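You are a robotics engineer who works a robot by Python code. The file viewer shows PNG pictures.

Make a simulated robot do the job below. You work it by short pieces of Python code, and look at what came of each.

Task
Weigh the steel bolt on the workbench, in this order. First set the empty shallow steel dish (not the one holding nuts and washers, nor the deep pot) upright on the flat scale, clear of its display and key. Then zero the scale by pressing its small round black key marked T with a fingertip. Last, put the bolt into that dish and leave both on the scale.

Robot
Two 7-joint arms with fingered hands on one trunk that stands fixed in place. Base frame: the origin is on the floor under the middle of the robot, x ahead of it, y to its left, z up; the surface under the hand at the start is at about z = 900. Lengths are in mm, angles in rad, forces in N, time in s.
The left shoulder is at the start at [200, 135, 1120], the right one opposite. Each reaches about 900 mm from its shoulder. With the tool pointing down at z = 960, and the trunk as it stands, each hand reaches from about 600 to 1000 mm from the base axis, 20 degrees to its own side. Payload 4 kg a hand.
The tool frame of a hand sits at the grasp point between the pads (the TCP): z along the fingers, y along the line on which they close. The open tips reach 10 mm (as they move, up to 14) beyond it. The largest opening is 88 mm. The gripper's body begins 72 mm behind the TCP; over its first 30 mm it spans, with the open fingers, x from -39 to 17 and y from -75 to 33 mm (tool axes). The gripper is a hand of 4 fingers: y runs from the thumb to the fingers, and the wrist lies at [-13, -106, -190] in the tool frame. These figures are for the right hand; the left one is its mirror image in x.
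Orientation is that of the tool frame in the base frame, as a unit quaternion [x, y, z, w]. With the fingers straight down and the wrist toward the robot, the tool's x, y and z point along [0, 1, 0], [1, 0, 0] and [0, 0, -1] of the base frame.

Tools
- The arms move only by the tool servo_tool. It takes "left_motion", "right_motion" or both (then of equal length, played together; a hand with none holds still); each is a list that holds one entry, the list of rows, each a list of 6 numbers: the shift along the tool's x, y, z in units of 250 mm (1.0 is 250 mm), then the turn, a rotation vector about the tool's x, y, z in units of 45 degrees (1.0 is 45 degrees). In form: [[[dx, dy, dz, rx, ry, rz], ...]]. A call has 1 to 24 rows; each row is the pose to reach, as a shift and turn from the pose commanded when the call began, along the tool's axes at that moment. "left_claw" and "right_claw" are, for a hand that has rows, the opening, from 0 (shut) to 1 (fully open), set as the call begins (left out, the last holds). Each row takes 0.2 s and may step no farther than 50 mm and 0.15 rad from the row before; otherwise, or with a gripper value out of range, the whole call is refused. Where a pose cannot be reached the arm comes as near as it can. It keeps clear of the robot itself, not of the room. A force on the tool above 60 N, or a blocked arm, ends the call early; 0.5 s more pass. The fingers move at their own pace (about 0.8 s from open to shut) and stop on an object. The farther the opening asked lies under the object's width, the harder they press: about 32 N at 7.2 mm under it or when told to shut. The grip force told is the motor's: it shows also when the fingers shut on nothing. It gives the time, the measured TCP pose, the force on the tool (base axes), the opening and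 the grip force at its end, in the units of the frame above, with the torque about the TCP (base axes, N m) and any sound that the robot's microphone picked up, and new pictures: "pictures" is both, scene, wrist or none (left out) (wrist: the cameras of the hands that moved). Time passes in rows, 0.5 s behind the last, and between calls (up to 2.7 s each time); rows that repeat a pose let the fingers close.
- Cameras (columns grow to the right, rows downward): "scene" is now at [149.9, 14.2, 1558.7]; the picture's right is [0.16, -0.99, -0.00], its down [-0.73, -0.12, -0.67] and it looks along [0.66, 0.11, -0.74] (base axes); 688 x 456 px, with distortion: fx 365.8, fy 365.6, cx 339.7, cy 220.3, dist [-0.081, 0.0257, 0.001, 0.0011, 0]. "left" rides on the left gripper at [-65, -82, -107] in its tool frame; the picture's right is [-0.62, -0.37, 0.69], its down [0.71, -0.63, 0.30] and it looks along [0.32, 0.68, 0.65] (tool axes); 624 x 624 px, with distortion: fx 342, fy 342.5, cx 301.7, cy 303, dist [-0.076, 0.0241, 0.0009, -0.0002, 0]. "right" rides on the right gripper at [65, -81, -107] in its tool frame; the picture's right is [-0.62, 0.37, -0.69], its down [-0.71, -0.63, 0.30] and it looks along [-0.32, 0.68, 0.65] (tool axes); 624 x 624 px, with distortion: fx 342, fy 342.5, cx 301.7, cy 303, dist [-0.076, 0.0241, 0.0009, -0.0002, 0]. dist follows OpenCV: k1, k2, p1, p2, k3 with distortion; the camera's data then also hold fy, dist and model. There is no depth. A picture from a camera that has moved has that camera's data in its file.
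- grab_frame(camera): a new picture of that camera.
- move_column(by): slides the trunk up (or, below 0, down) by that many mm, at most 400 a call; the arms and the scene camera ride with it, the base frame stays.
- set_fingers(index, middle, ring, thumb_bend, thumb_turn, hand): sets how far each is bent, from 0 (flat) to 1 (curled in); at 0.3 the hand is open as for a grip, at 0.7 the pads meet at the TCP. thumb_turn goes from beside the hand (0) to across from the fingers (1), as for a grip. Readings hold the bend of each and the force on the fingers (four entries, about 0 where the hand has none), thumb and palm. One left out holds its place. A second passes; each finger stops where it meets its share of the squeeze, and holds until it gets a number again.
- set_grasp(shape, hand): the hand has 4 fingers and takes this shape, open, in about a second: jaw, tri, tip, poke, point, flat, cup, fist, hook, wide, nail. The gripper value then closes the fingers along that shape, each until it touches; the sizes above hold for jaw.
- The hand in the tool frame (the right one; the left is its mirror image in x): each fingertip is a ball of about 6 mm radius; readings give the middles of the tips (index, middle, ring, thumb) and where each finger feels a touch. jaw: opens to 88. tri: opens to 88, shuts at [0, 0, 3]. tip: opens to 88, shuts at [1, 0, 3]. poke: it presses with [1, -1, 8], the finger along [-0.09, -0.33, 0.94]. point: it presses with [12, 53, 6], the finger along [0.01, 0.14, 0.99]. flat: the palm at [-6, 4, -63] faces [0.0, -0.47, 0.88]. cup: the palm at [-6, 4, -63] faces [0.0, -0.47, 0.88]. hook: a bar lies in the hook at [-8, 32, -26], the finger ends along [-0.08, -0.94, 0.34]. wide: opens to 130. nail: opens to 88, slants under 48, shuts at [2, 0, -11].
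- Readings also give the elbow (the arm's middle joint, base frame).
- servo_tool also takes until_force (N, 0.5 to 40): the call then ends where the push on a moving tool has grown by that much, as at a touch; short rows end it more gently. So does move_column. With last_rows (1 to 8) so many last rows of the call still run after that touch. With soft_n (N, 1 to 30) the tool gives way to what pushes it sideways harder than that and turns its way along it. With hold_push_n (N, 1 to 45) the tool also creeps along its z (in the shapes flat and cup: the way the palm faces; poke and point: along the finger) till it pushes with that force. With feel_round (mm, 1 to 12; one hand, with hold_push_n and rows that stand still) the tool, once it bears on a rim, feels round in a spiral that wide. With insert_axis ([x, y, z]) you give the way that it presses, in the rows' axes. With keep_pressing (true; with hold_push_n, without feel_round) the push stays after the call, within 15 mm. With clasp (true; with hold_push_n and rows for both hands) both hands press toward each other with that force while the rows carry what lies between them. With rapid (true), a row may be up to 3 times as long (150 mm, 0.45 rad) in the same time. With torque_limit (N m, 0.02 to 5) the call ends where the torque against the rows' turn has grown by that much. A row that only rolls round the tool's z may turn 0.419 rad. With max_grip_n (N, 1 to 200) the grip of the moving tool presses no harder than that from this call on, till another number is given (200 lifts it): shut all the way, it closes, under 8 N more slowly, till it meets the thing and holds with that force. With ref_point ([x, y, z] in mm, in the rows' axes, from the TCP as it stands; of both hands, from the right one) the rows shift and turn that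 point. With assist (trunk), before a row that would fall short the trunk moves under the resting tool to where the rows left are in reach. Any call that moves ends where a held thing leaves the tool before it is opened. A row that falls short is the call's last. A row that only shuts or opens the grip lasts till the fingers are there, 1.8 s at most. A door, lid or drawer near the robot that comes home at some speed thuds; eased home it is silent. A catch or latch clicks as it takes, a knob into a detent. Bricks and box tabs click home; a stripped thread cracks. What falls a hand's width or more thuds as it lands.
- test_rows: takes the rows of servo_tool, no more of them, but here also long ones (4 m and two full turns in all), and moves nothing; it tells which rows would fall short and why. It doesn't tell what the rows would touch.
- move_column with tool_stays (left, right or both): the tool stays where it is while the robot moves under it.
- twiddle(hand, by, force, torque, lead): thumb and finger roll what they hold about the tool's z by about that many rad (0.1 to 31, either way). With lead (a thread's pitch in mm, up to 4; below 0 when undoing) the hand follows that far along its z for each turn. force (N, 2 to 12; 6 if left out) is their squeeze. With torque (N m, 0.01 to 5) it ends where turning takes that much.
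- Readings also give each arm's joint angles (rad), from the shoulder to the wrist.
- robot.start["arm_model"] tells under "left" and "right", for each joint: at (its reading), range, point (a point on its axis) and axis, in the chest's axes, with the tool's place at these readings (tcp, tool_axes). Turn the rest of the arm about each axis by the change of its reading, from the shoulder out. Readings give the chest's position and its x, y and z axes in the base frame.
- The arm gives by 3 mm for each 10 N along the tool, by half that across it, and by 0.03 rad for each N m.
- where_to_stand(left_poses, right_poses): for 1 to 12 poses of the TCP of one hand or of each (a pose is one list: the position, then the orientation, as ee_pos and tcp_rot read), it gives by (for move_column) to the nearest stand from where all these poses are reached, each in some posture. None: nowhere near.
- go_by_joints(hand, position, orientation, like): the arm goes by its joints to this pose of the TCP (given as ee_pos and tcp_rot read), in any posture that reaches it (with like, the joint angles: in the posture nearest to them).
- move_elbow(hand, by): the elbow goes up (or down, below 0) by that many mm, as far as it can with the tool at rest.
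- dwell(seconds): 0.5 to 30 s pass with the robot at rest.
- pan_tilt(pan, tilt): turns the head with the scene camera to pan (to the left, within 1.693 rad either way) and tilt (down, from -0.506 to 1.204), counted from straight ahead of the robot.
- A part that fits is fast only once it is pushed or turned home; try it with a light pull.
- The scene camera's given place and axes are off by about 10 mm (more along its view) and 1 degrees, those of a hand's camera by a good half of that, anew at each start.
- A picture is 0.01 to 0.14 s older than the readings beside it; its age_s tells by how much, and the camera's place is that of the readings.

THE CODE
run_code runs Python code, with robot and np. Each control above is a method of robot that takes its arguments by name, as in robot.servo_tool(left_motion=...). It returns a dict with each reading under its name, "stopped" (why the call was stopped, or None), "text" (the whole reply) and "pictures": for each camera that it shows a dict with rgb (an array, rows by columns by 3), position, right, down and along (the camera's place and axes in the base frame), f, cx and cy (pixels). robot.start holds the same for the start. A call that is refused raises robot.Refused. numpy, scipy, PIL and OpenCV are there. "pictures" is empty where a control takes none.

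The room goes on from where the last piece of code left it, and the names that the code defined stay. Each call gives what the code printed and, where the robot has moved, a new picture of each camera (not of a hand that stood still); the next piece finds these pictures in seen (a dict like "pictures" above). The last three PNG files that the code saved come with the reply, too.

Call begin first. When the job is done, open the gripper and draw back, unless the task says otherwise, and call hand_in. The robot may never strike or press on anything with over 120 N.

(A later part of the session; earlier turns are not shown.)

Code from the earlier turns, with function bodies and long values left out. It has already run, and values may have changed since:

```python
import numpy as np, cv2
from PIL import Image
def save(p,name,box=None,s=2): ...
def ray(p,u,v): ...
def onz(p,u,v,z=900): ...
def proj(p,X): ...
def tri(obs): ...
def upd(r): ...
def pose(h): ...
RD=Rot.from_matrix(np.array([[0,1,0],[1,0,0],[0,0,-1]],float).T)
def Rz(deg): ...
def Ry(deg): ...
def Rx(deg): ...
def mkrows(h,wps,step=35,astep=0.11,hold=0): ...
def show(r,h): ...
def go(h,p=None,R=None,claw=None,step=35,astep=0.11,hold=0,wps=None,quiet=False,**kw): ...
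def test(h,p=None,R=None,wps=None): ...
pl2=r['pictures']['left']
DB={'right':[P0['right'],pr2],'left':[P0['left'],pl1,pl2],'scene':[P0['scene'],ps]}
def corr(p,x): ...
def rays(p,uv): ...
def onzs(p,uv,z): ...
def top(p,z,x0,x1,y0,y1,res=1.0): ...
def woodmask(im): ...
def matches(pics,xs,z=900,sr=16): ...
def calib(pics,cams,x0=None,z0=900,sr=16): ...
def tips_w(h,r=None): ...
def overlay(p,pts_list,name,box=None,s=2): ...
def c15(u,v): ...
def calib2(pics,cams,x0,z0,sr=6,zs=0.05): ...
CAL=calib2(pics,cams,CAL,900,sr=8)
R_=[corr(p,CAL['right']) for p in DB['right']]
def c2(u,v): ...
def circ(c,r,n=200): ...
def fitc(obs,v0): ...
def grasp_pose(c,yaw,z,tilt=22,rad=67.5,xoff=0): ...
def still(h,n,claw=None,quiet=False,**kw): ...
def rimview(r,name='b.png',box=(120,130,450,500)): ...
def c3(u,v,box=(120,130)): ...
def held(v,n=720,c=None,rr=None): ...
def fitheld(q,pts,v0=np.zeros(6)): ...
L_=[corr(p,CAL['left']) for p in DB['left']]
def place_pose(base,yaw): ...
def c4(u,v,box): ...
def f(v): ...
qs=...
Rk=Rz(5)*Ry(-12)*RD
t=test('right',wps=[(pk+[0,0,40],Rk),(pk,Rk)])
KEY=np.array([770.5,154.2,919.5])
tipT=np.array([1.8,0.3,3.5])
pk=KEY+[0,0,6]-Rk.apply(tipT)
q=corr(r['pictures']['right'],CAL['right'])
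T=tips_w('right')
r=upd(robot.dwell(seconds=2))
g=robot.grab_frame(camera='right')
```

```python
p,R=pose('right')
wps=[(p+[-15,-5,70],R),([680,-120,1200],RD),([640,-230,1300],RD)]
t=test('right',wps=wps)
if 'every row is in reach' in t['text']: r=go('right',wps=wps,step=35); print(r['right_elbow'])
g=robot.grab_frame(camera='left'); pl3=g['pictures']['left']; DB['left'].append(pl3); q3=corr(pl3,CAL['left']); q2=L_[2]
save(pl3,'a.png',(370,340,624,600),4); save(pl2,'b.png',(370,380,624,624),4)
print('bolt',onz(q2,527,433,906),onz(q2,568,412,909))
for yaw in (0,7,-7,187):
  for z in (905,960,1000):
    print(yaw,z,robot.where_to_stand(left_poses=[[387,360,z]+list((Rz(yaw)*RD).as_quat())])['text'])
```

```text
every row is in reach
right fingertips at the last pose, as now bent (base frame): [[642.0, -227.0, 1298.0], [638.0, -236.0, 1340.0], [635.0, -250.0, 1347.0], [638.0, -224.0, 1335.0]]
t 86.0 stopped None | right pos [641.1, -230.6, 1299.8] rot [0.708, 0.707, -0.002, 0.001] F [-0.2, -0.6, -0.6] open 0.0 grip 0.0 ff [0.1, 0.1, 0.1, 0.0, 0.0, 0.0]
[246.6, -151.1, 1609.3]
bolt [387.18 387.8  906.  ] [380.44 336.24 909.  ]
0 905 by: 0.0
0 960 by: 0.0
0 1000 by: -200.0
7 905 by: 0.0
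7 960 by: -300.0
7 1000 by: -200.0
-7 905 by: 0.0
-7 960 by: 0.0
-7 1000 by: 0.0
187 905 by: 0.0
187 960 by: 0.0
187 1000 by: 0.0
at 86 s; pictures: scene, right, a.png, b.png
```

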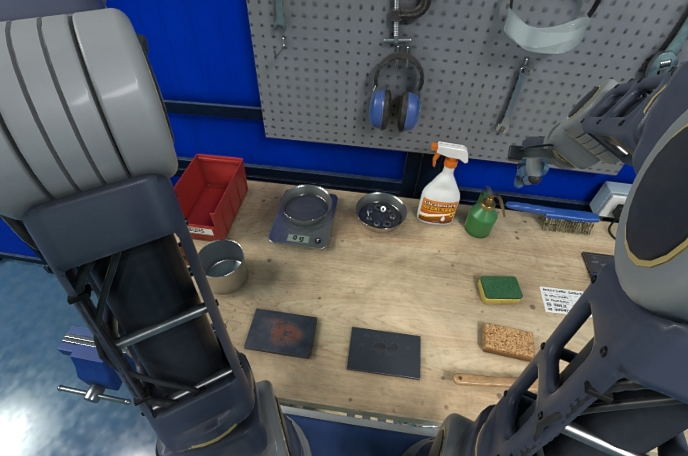

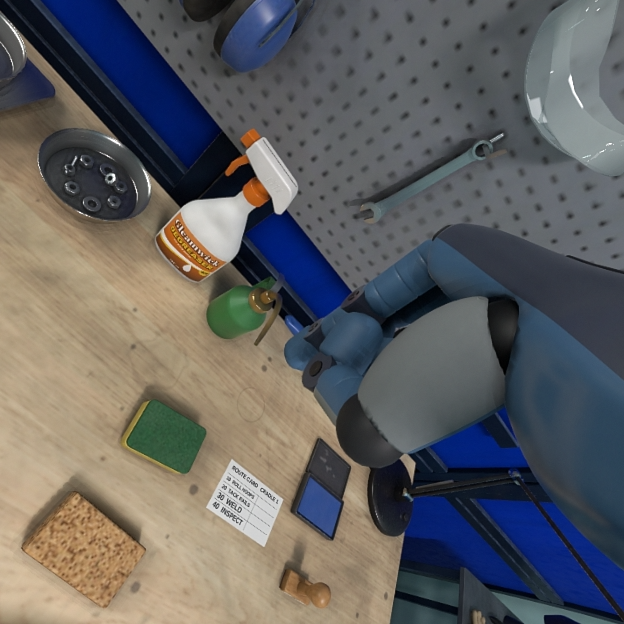

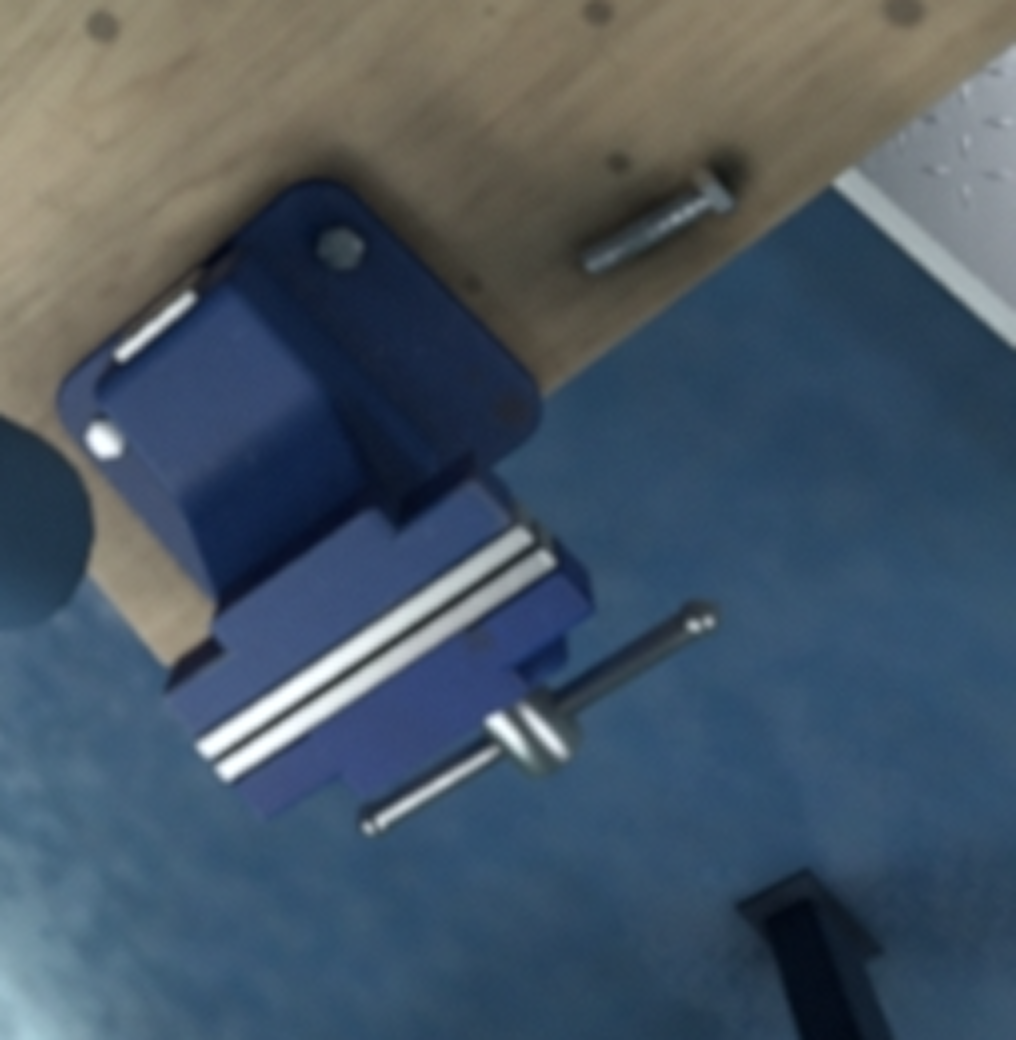

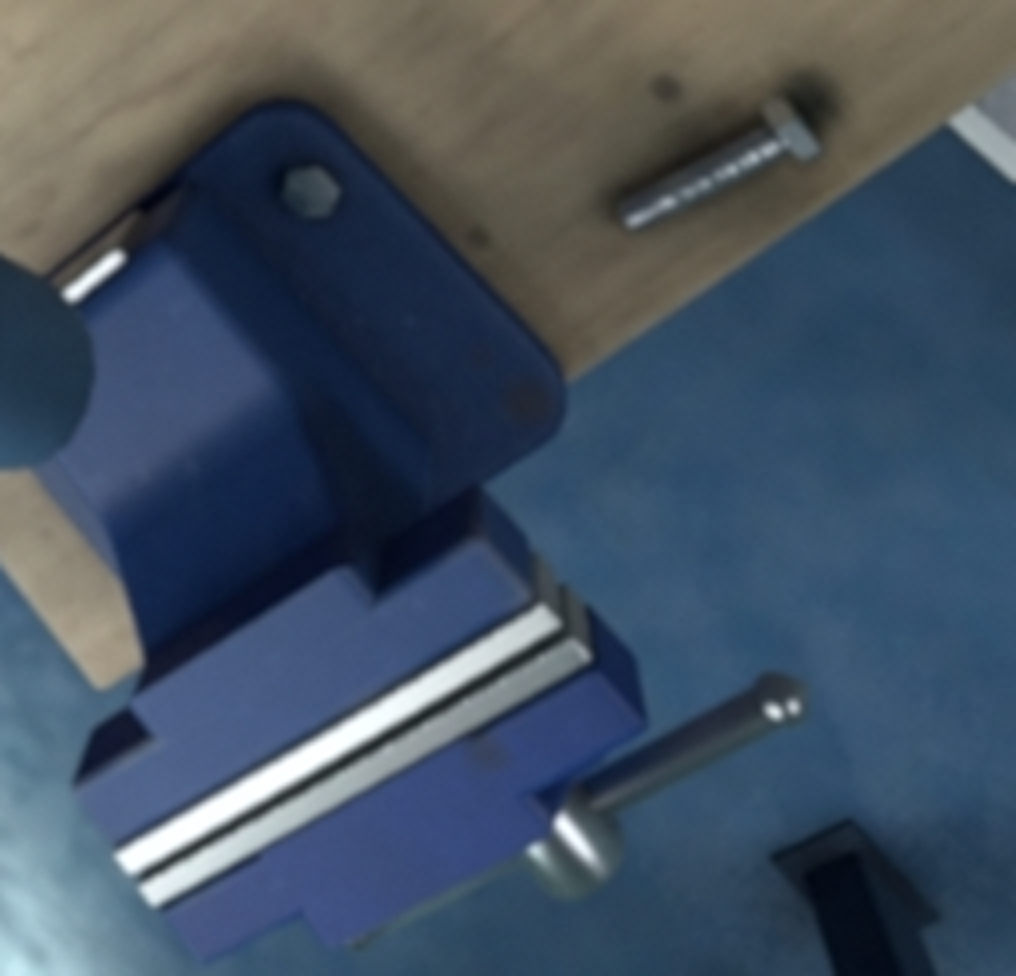

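```python
B3=(370,340);B2=(370,380)
print('jaw corner',tri([(q3,*c4(528,530,B3)),(q2,*c4(548,608,B2))]))
print('jaw corner front',tri([(q3,*c4(592,607,B3)),(q2,*c4(643,722,B2))]))
print('handle end',tri([(q3,*c4(700,618,B3)),(q2,*c4(782,700,B2))]))
print('bolt tip',tri([(q3,*c4(589,260,B3)),(q2,*c4(622,213,B2))]),'head',tri([(q3,*c4(714,195,B3)),(q2,*c4(791,132,B2))]))
r=upd(robot.move_column(by=60)); show(r,'left'); print(r['chest position'],r['left_joint angles'],r['left_elbow'])
Rb=Rz(-7)*RD
for wps in ([([480,350,1150],Rb),([430,350,1030],Rb),([384,355,960],Rb),([384,355,900],Rb)],
            [([500,330,1150],Rb),([470,330,1000],Rb),([384,355,950],Rb),([384,355,900],Rb)]):
    t=test('left',wps=wps)
```

```text
jaw corner (array([ 362.04,  449.79, 1020.92]), [0.5, 0.5])
jaw corner front (array([ 334.01,  450.88, 1022.62]), [0.1, 0.1])
handle end (array([281.87, 446.32, 944.48]), [0.3, 0.3])
bolt tip (array([385.79, 389.92, 898.22]), [0.8, 0.8]) head (array([373.88, 338.62, 888.28]), [0.2, 0.2])
t 87.3 stopped None | left pos [561.4, 378.5, 1440.0] rot [0.689, 0.692, -0.152, -0.155] F [0.6, -0.2, 0.2] open 87.7 grip 0.1 ff [0.0, 0.1, 0.0, 0.1, 0.1, 0.0]
[202.3, 0.9, 1307.0] [0.48, 0.199, -0.194, 1.475, 0.169, 1.306, -0.695] [291.8, 190.7, 1653.5]
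every row is in reach
left fingertips at the last pose, as now bent (base frame): [[432.0, 344.0, 900.0], [435.0, 358.0, 899.0], [436.0, 372.0, 902.0], [334.0, 361.0, 900.0]]
every row is in reach
left fingertips at the last pose, as now bent (base frame): [[432.0, 344.0, 900.0], [435.0, 358.0, 899.0], [436.0, 372.0, 902.0], [334.0, 361.0, 900.0]]
at 87 s; pictures: scene, right, left
```

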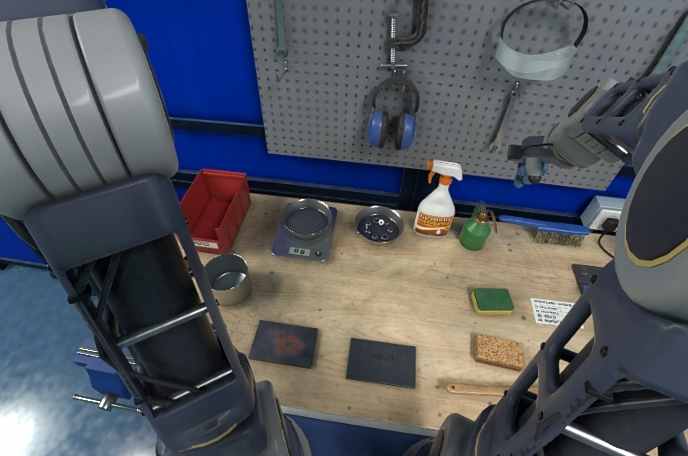

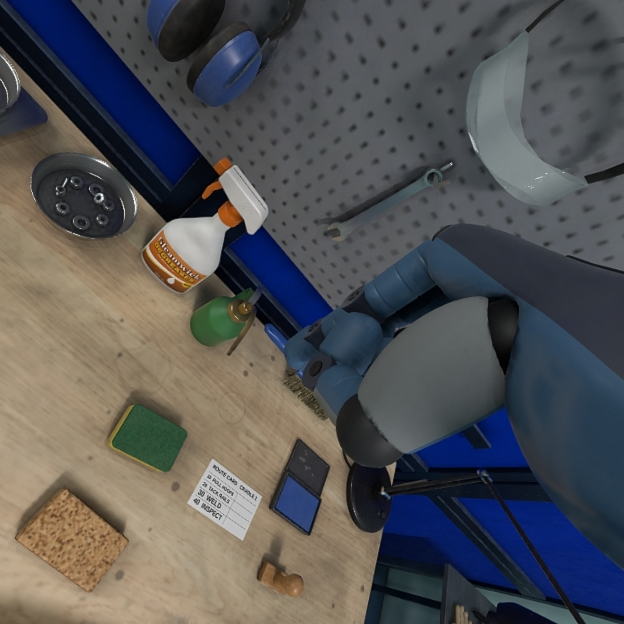

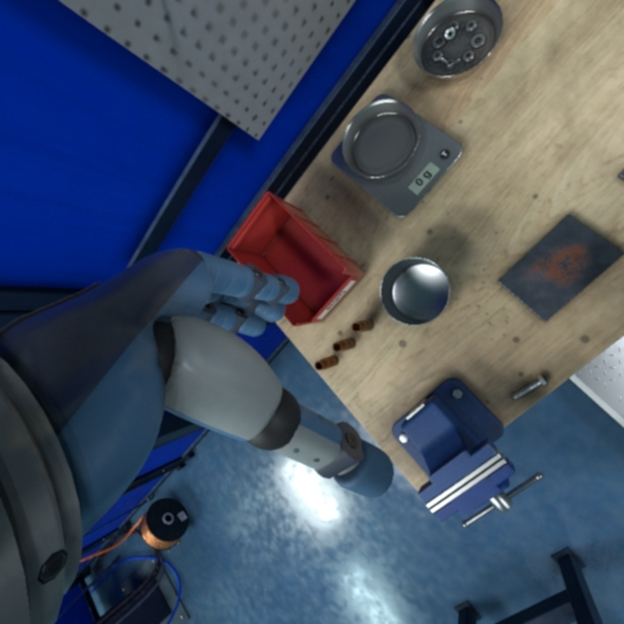

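```python
r=go('left',[490,330,1130],Rz(-7)*Ry(10)*RD,step=28,astep=0.06,hold=2,pictures='wrist'); DB['left'].append(r['pictures']['left']); print(r['left_elbow'],r['left_joint angles']); save(r['pictures']['left'],'a.png',s=1.5)
r=upd(robot.set_grasp(shape='nail',hand='left')); print(r['left_fingertips'],r['left_opening'])
t=test('left',[430,330,1020],Rb)
if 'every row is in reach' in t['text']:
    r=go('left',[430,330,1020],Rb,claw=26/88,step=18,astep=0.04,hold=3,pictures='wrist'); DB['left'].append(r['pictures']['left']); print(r['left_elbow'],r['left_joint angles'],r['left_fingertips']); save(r['pictures']['left'],'b.png',s=2)
```

```text
t 90.1 stopped None | left pos [488.4, 329.9, 1130.9] rot [0.746, 0.66, -0.059, -0.068] F [-1.0, 0.0, -0.5] open 87.7 grip 0.2 ff [0.1, 0.0, 0.0, 0.1, 0.0, 0.0]
[304.0, 269.5, 1626.0] [0.963, 0.391, 0.209, 2.429, 1.466, 0.283, -2.323]
[[-1.3, 48.0, 1.8], [7.0, -3.0, -37.5], [21.4, -6.9, -43.6], [0.5, -50.5, 1.4]] 87.7
every row is in reach
left fingertips at the last pose, as now bent (base frame): [[480.0, 323.0, 1018.0], [429.0, 337.0, 1058.0], [428.0, 351.0, 1063.0], [382.0, 336.0, 1019.0]]
t 93.5 stopped None | left pos [430.9, 330.6, 1020.0] rot [0.748, 0.664, 0.0, 0.005] F [-0.1, 0.3, 0.1] open 26.5 grip 0.1 ff [0.1, 0.0, 0.1, 0.1, 0.0, 0.1]
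[501.4, 263.6, 1460.8] [0.319, 1.066, -0.768, 2.548, 2.079, 1.368, -3.009] [[-2.4, 18.7, -9.5], [7.2, -2.6, -40.1], [20.6, -6.8, -46.1], [-1.7, -20.5, -13.1]]
at 94 s; pictures: scene, left, a.png, b.png
```

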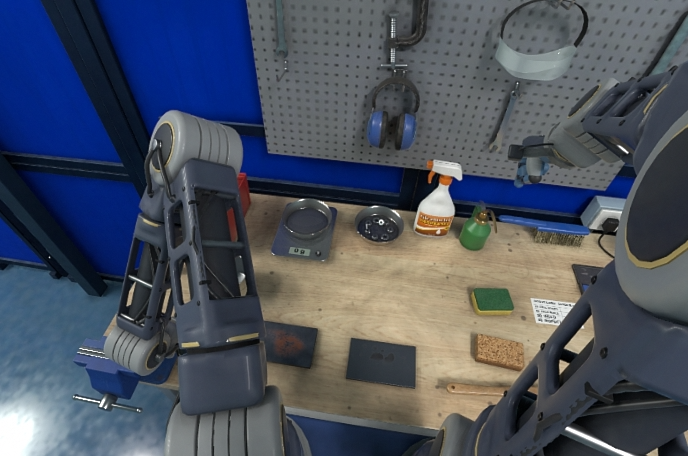

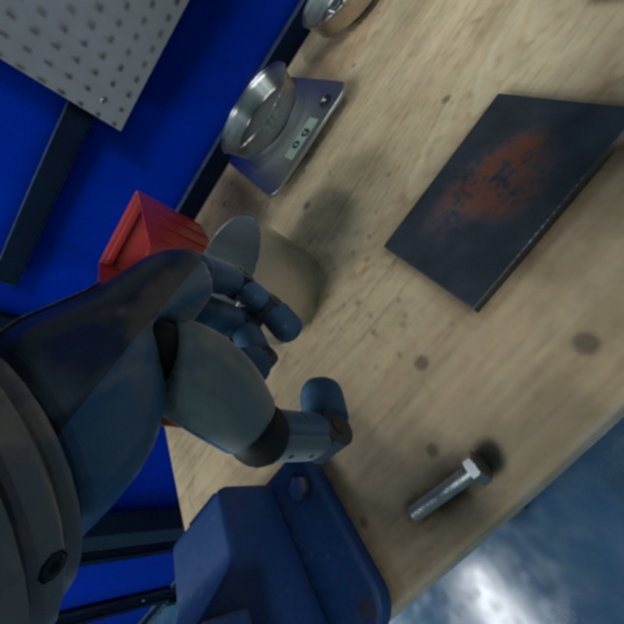

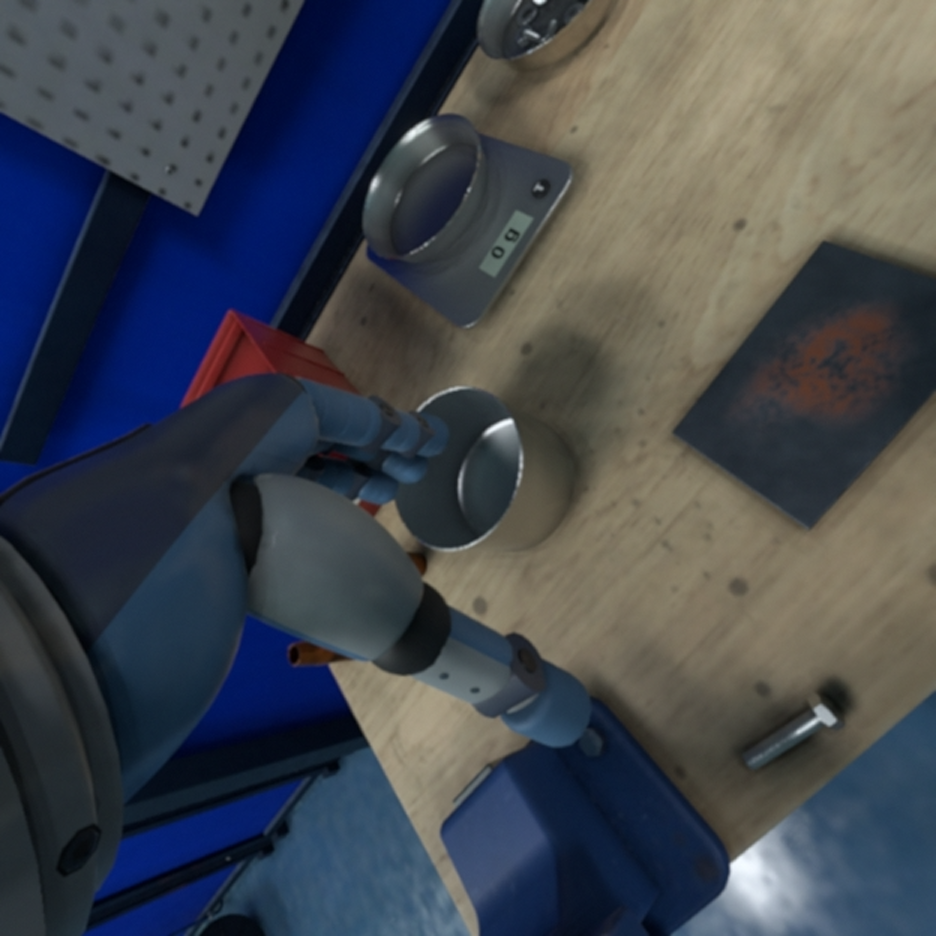

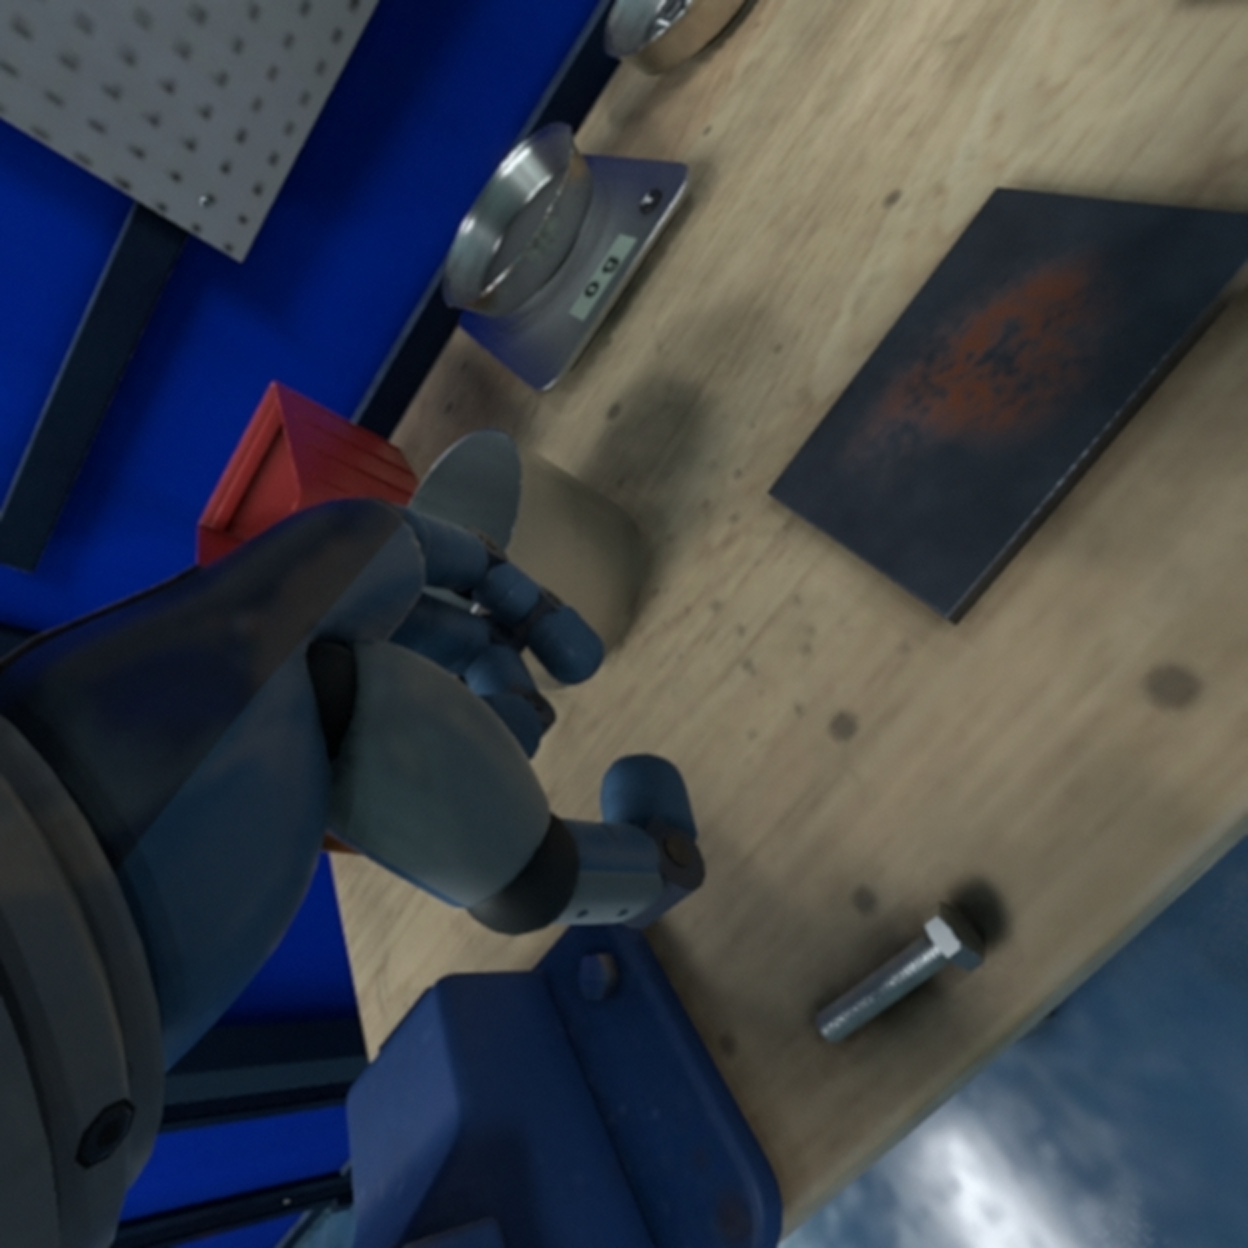

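```python
import warnings; warnings.simplefilter('ignore')
pics=DB['right']+DB['left']; cams=['right']*len(DB['right'])+['left']*len(DB['left'])
C2=calib2(pics,cams,{k:CAL[k] for k in ('left','right')},900,sr=8)
for C in (CAL,C2):
    qa=corr(DB['left'][-2],C['left']); qb=corr(DB['left'][-1],C['left']); q2=corr(pl2,C['left'])
    print('tip',onz(qa,*c15(748,762),905),onz(qb,*c2(824,1030),905),onz(q2,*c4(622,213,B2),905))
    print('head',onz(qa,*c15(824,712),908.5),onz(qb,*c2(955,938),908.5),onz(q2,*c4(791,132,B2),908.5))
    print('knot',tri([(qa,*c15(738,586)),(qb,*c2(843,726)),(q2,*c2(1061,707))]))
T=tips_w('left'); qb=corr(DB['left'][-1],C2['left'])
overlay(qb,[(proj(qb,T),(0,255,0),342*6/((T-qb['position'])@qb['along'])),(proj(DB['left'][-1],T),(255,0,0),342*6/((T-qb['position'])@qb['along']))],'a.png',(200,260,520,560),3)
Image.fromarray(top(qb,906,345,425,310,410,0.1)).save('b.png')
t=test('left',wps=[([384,355,960],Rb),([384,355,890],Rb),([384,355,950],Rb),([450,300,1020],Rb),([600,220,1050],Rb),([875,208,1000],Rb),([875,208,925],Rb)])
```

```text
3545 0.7640093560039816 {'left': array([ 0.67,  3.02, -8.59,  0.49, -0.37,  0.16]), 'right': array([-6.46,  4.73,  5.55, -0.08,  0.35,  0.27])}
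tip [388.19 389.01 905.  ] [387.36 390.39 905.  ] [388.21 389.48 905.  ]
head [382.   336.72 908.5 ] [379.97 336.12 908.5 ] [380.14 337.26 908.5 ]
knot (array([454.32, 315.8 , 901.41]), [1.3, 0.5, 1.0])
tip [388.18 388.6  905.  ] [386.17 389.85 905.  ] [388.8  389.03 905.  ]
head [381.99 336.98 908.5 ] [378.85 336.63 908.5 ] [380.76 337.23 908.5 ]
knot (array([453.84, 316.57, 898.7 ]), [1.3, 0.7, 0.7])
left hand would fall short: row 7, 8 (row 7: joint 4 at its end (1 is at the shoulder); short by 26.0 mm and 0.0 rad; another posture of the arm reaches the last pose; with assist the robot looks for a place from which the rows are in reach)
left fingertips at the last pose, as now bent (base frame): [[894.0, 203.0, 935.0], [873.0, 214.0, 965.0], [872.0, 228.0, 971.0], [856.0, 207.0, 937.0]]
at 94 s; pictures: scene, a.png, b.png
```

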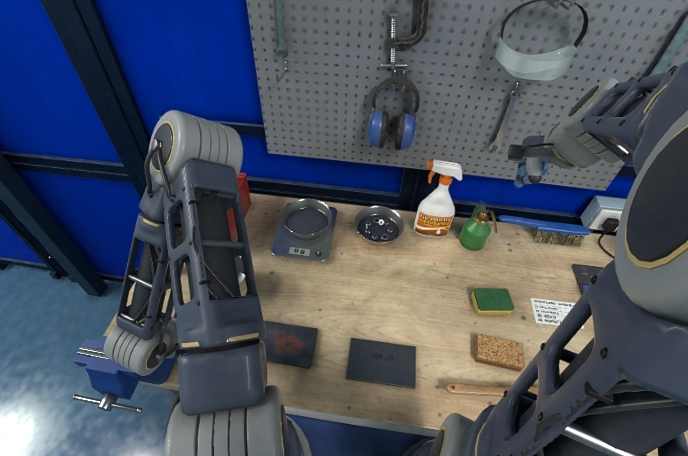

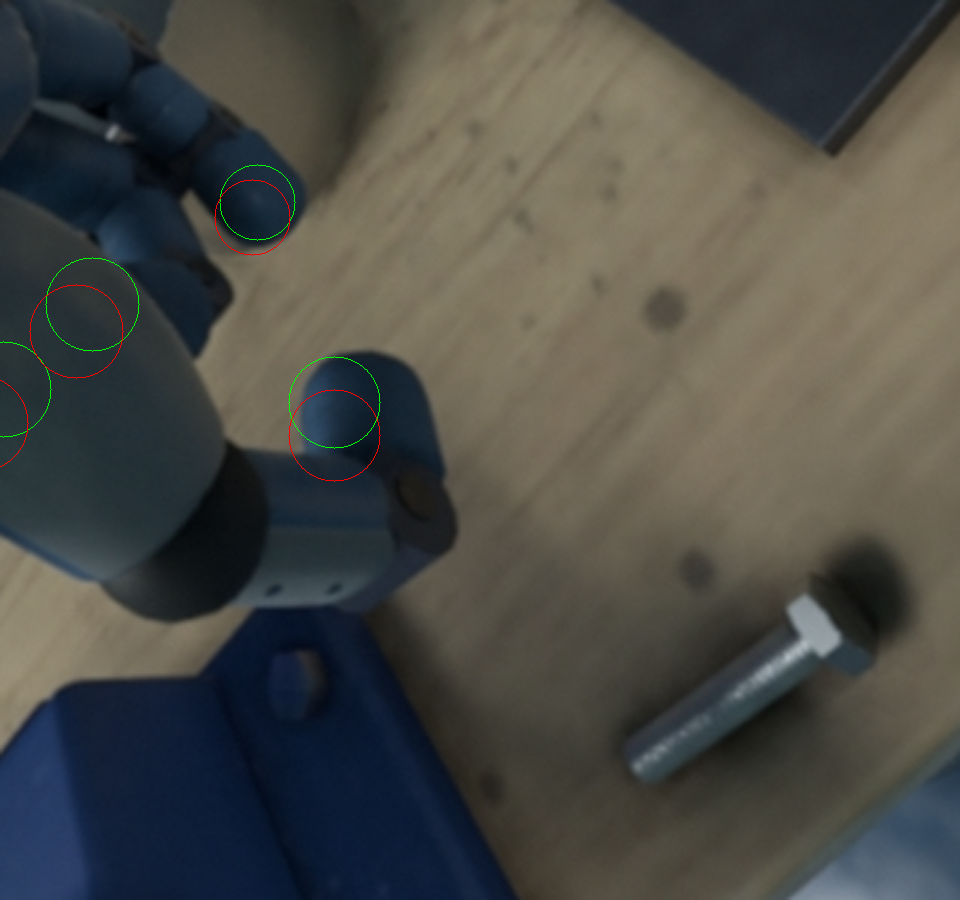

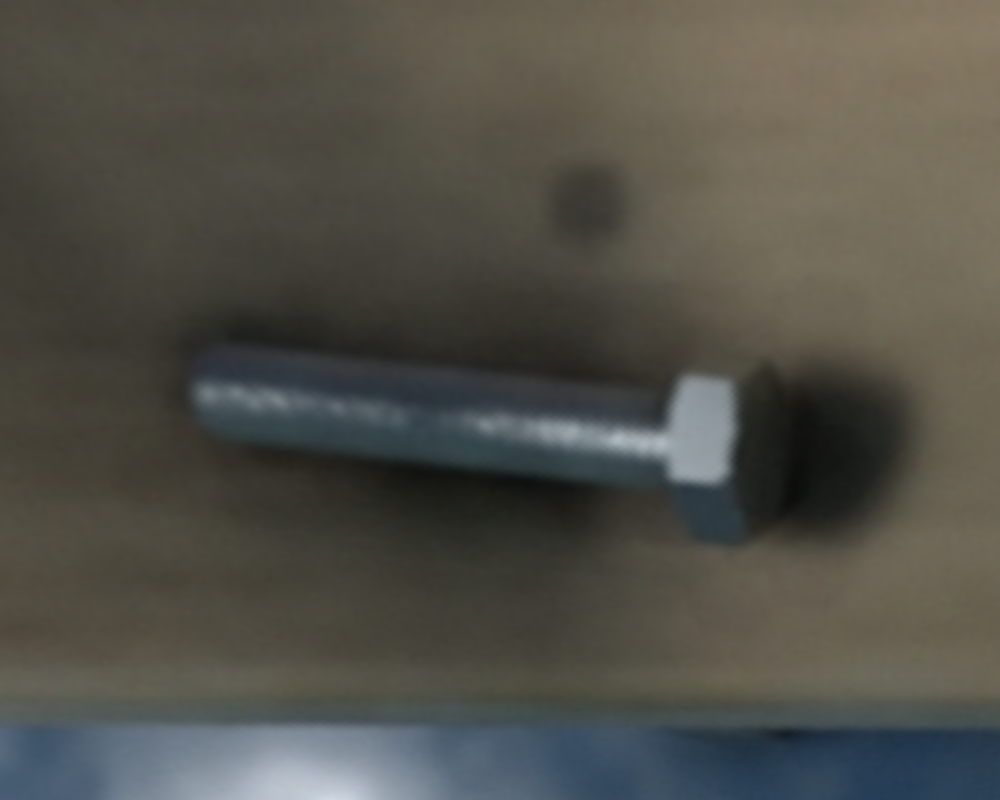

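```python
CAL['left']=(CAL['left']+C2['left'])/2
Rb=Rz(-7.5)*RD; BC=np.array([382.8,355.5])
t=test('left',wps=[([384,355,960],Rb),([384,355,890],Rb),([384,355,950],Rb),([460,345,985],Rb),([540,300,1030],Rb),([650,220,1050],Rb),([875,208,1000],Rb),([875,208,925],Rb)])
r=go('left',wps=[([410,345,985],Rb),([384,357,935],Rb)],claw=21/88,step=12,hold=3,pictures='wrist'); print(r['left_elbow'],r['left_joint angles'],r['left_fingertips'])
q=corr(r['pictures']['left'],CAL['left']); T=tips_w('left'); print(T)
def boltpts(): 
    a=np.array([387.3,389.8,905]);b=np.array([379.8,333.3,909]); return np.array([a+(b-a)*t for t in np.linspace(0,1,8)])
overlay(q,[(proj(q,T[[0,3]]),(0,255,0),342*6/((T[[0,3]]-q['position'])@q['along'])),(proj(q,boltpts()),(255,0,0),0.6)],'a.png',(220,260,480,500),4)
```

```text
every row is in reach
left fingertips at the last pose, as now bent (base frame): [[894.0, 202.0, 935.0], [874.0, 214.0, 965.0], [872.0, 228.0, 971.0], [856.0, 207.0, 937.0]]
t 96.0 stopped None | left pos [386.1, 356.3, 936.0] rot [0.753, 0.658, 0.001, 0.001] F [-0.2, -0.8, 0.1] open 20.2 grip 0.0 ff [0.1, 0.0, 0.0, 0.1, 0.0, 0.0]
[533.7, 276.8, 1297.2] [0.326, 1.543, -0.838, 2.396, 2.231, 1.721, -3.012] [[-1.9, 16.4, -9.8], [7.2, -2.6, -40.1], [21.8, -6.6, -46.4], [-2.1, -17.5, -10.9]]
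[[402.07 352.22 945.85]
 [384.38 363.79 976.09]
 [382.35 378.8  982.39]
 [368.45 356.57 946.85]]
at 96 s; pictures: scene, left, a.png
```

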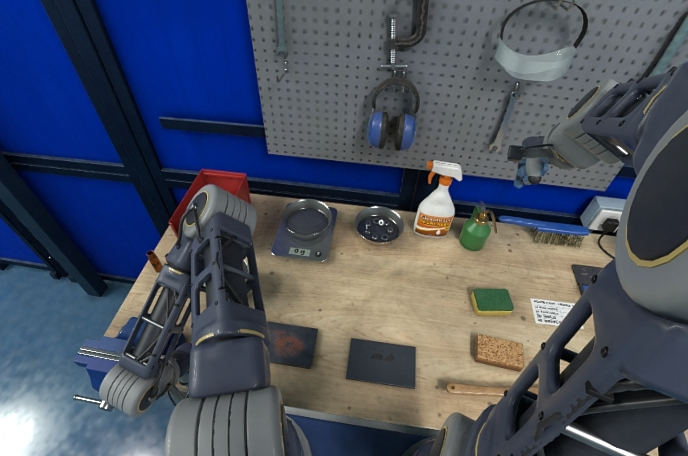

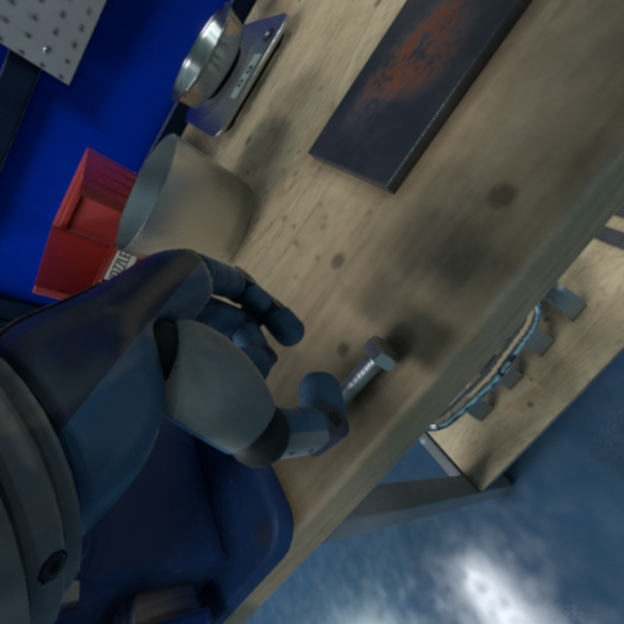

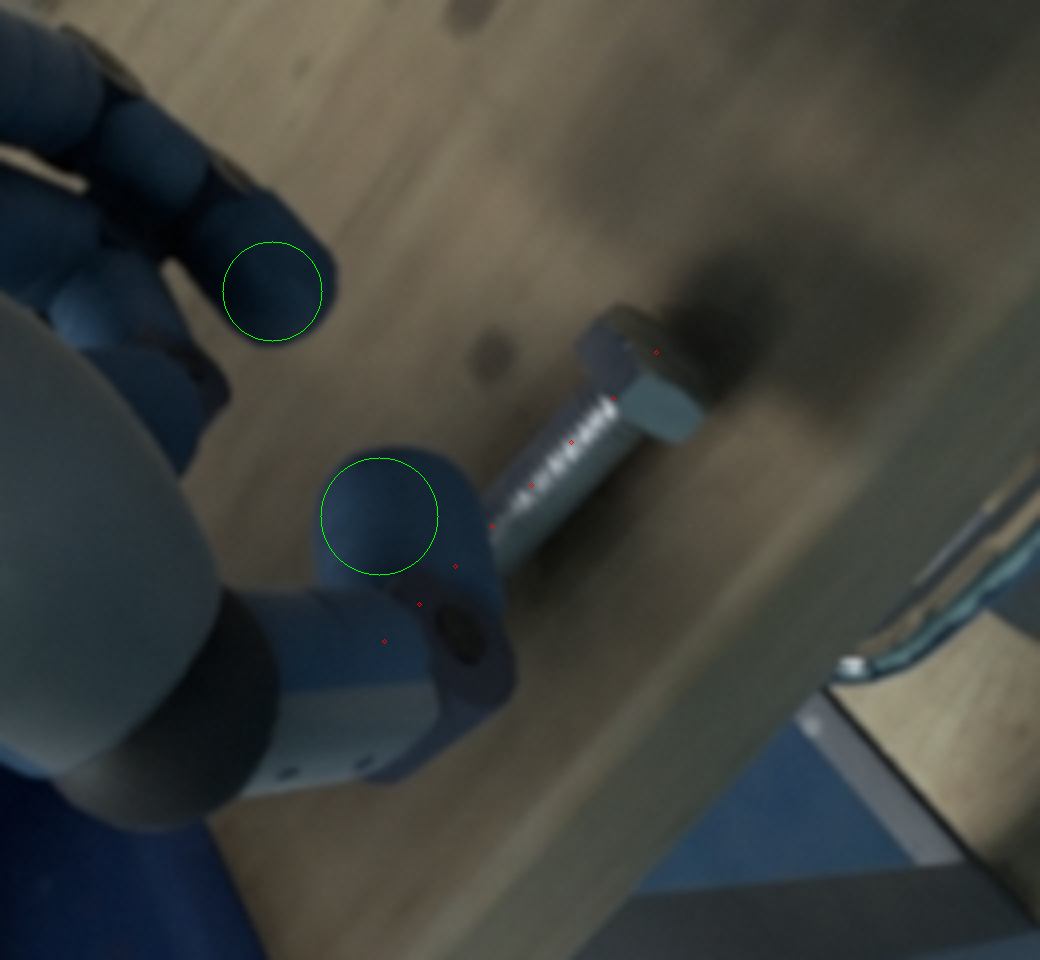

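```python
def lview(r,name='a.png'):
    q=corr(r['pictures']['left'],CAL['left']); T=tips_w('left'); print('tips',T[[0,3]],'mid',T[[0,3]].mean(0))
    overlay(q,[(proj(q,boltpts()),(255,0,0),0.4)],name,(220,260,440,480),4); return q
tg=np.array([383.3,357.6])
r=go('left',[*tg,914],Rb,step=5,hold=2,until_force=4)
r=go('left',[*tg,908],Rb,step=3,hold=2,until_force=4,pictures='wrist'); q=lview(r); print(r['left_joint angles'])
```

```text
t 97.6 stopped None | left pos [381.7, 357.9, 913.4] rot [0.751, 0.66, -0.003, -0.002] F [0.4, 0.1, -0.7] open 20.2 grip 0.0 ff [0.0, 0.0, 0.0, 0.0, 0.1, 0.0]
t 98.6 stopped None | left pos [384.8, 357.8, 908.5] rot [0.751, 0.66, 0.0, 0.001] F [0.5, 0.5, -0.2] open 20.2 grip 0.0 ff [0.1, 0.1, 0.1, 0.1, 0.0, 0.0]
tips [[400.81 353.82 918.33]
 [367.16 357.98 919.38]] mid [383.98 355.9  918.85]
[0.342, 1.606, -0.789, 2.339, 2.293, 1.71, -3.007]
at 99 s; pictures: scene, left, a.png
```

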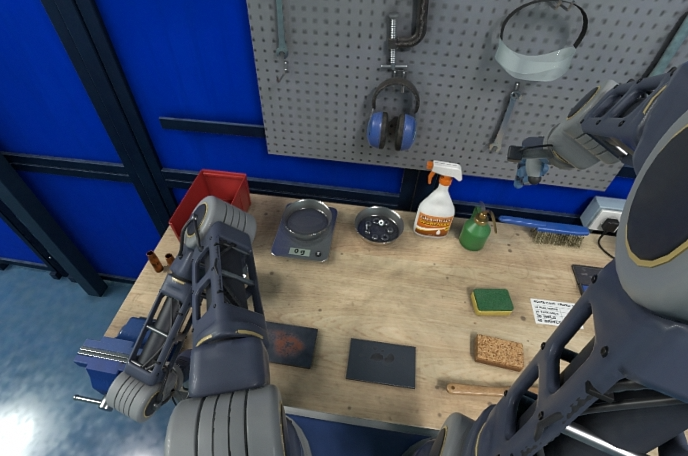

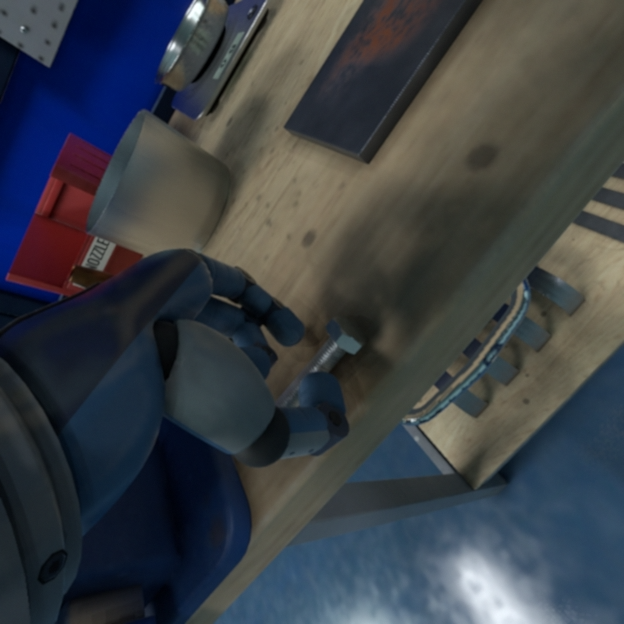

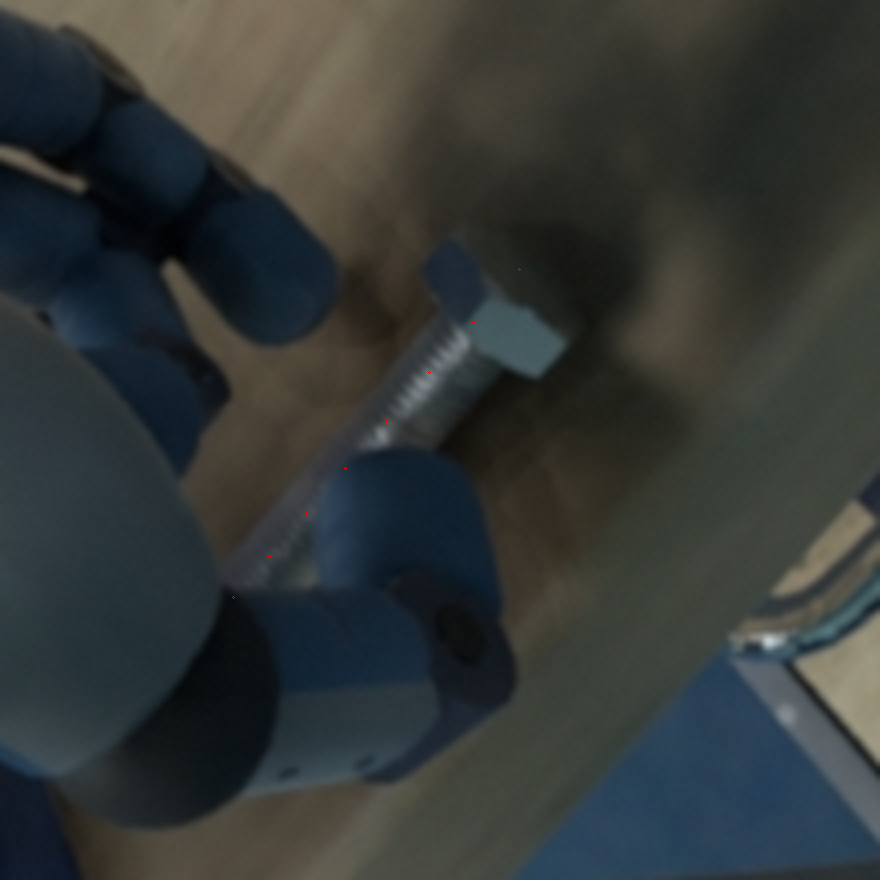

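```python
r=go('left',[383.8,357.6,893],Rb,step=1,until_force=3,pictures='wrist'); q=lview(r); print(r.get('left_touch'),r['left_wrist_torque'],r['left_fingertips'])
```

```text
t 102.2 stopped stopped in row 15 (left hand): the force on the tool changed by as much as was asked; the commanded pose now lies on the row's line, as far along as the tool got | left pos [383.4, 357.3, 894.7] rot [0.752, 0.659, 0.003, 0.0] F [-1.0, 0.8, -0.6] open 21.8 grip 0.0 ff [0.0, 0.0, 0.0, 0.0, 0.0, 0.0]
tips [[399.88 353.35 905.56]
 [365.73 357.47 905.52]] mid [382.8  355.41 905.54]
None [0.0, 0.0, -0.01] [[-1.7, 16.9, -10.8], [7.2, -2.6, -40.1], [21.8, -6.6, -46.4], [-2.1, -17.5, -10.9]]
at 102 s; pictures: scene, left, a.png
```

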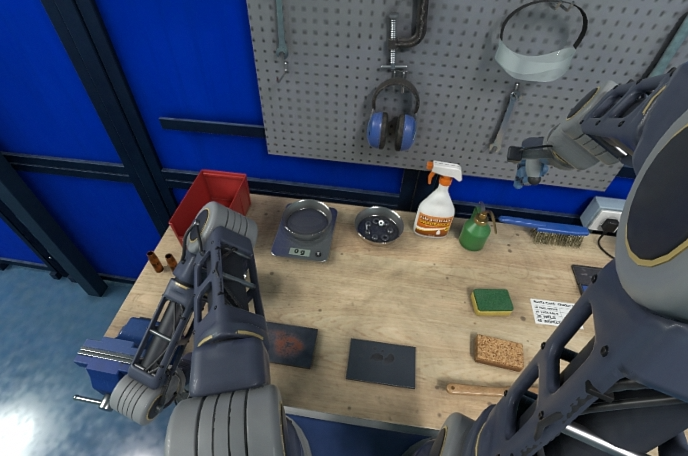

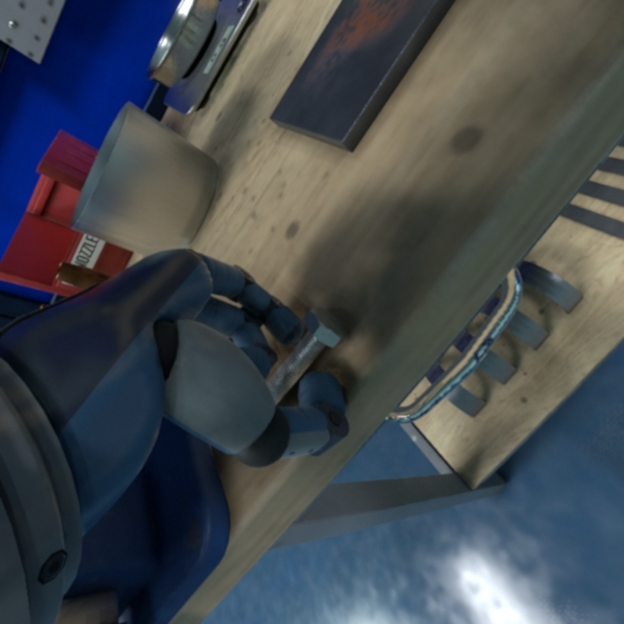

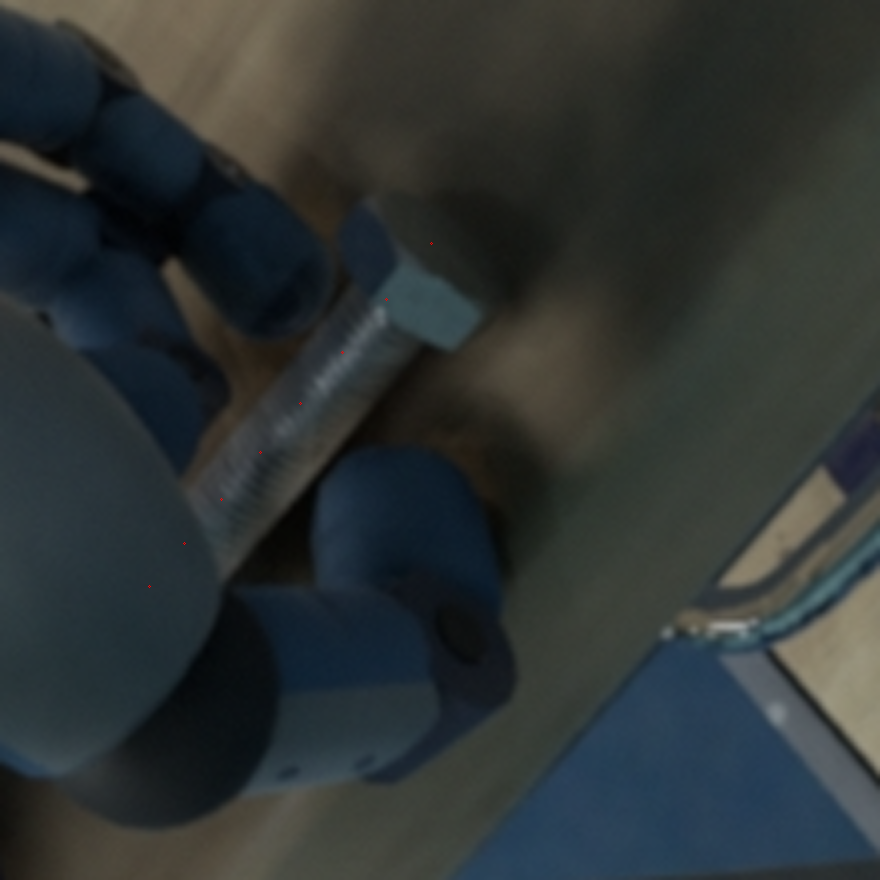

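```python
r=still('left',10,claw=0,max_grip_n=6,hold_push_n=3,pictures='wrist'); q=lview(r); print(r.get('left_touch'),r['left_fingertips'],r.get('left_mean force'))
```

```text
t 105.8 stopped None | left pos [382.9, 355.7, 894.5] rot [0.752, 0.659, 0.003, 0.0] F [0.9, 0.4, 2.9] open 3.8 grip 6.4 ff [7.7, 0.1, 0.0, 0.0, 5.3, 0.1]
tips [[386.72 351.31 905.1 ]
 [369.63 354.88 906.94]] mid [378.17 353.1  906.02]
[[-3.8, 3.0, -9.8], None, None, [-1.6, -9.3, -12.4]] [[-3.8, 4.4, -10.6], [7.0, -1.3, -50.2], [21.3, -4.4, -55.1], [-2.5, -13.0, -12.5]] [1.18, 0.2, 3.44]
at 106 s; pictures: scene, left, a.png
```

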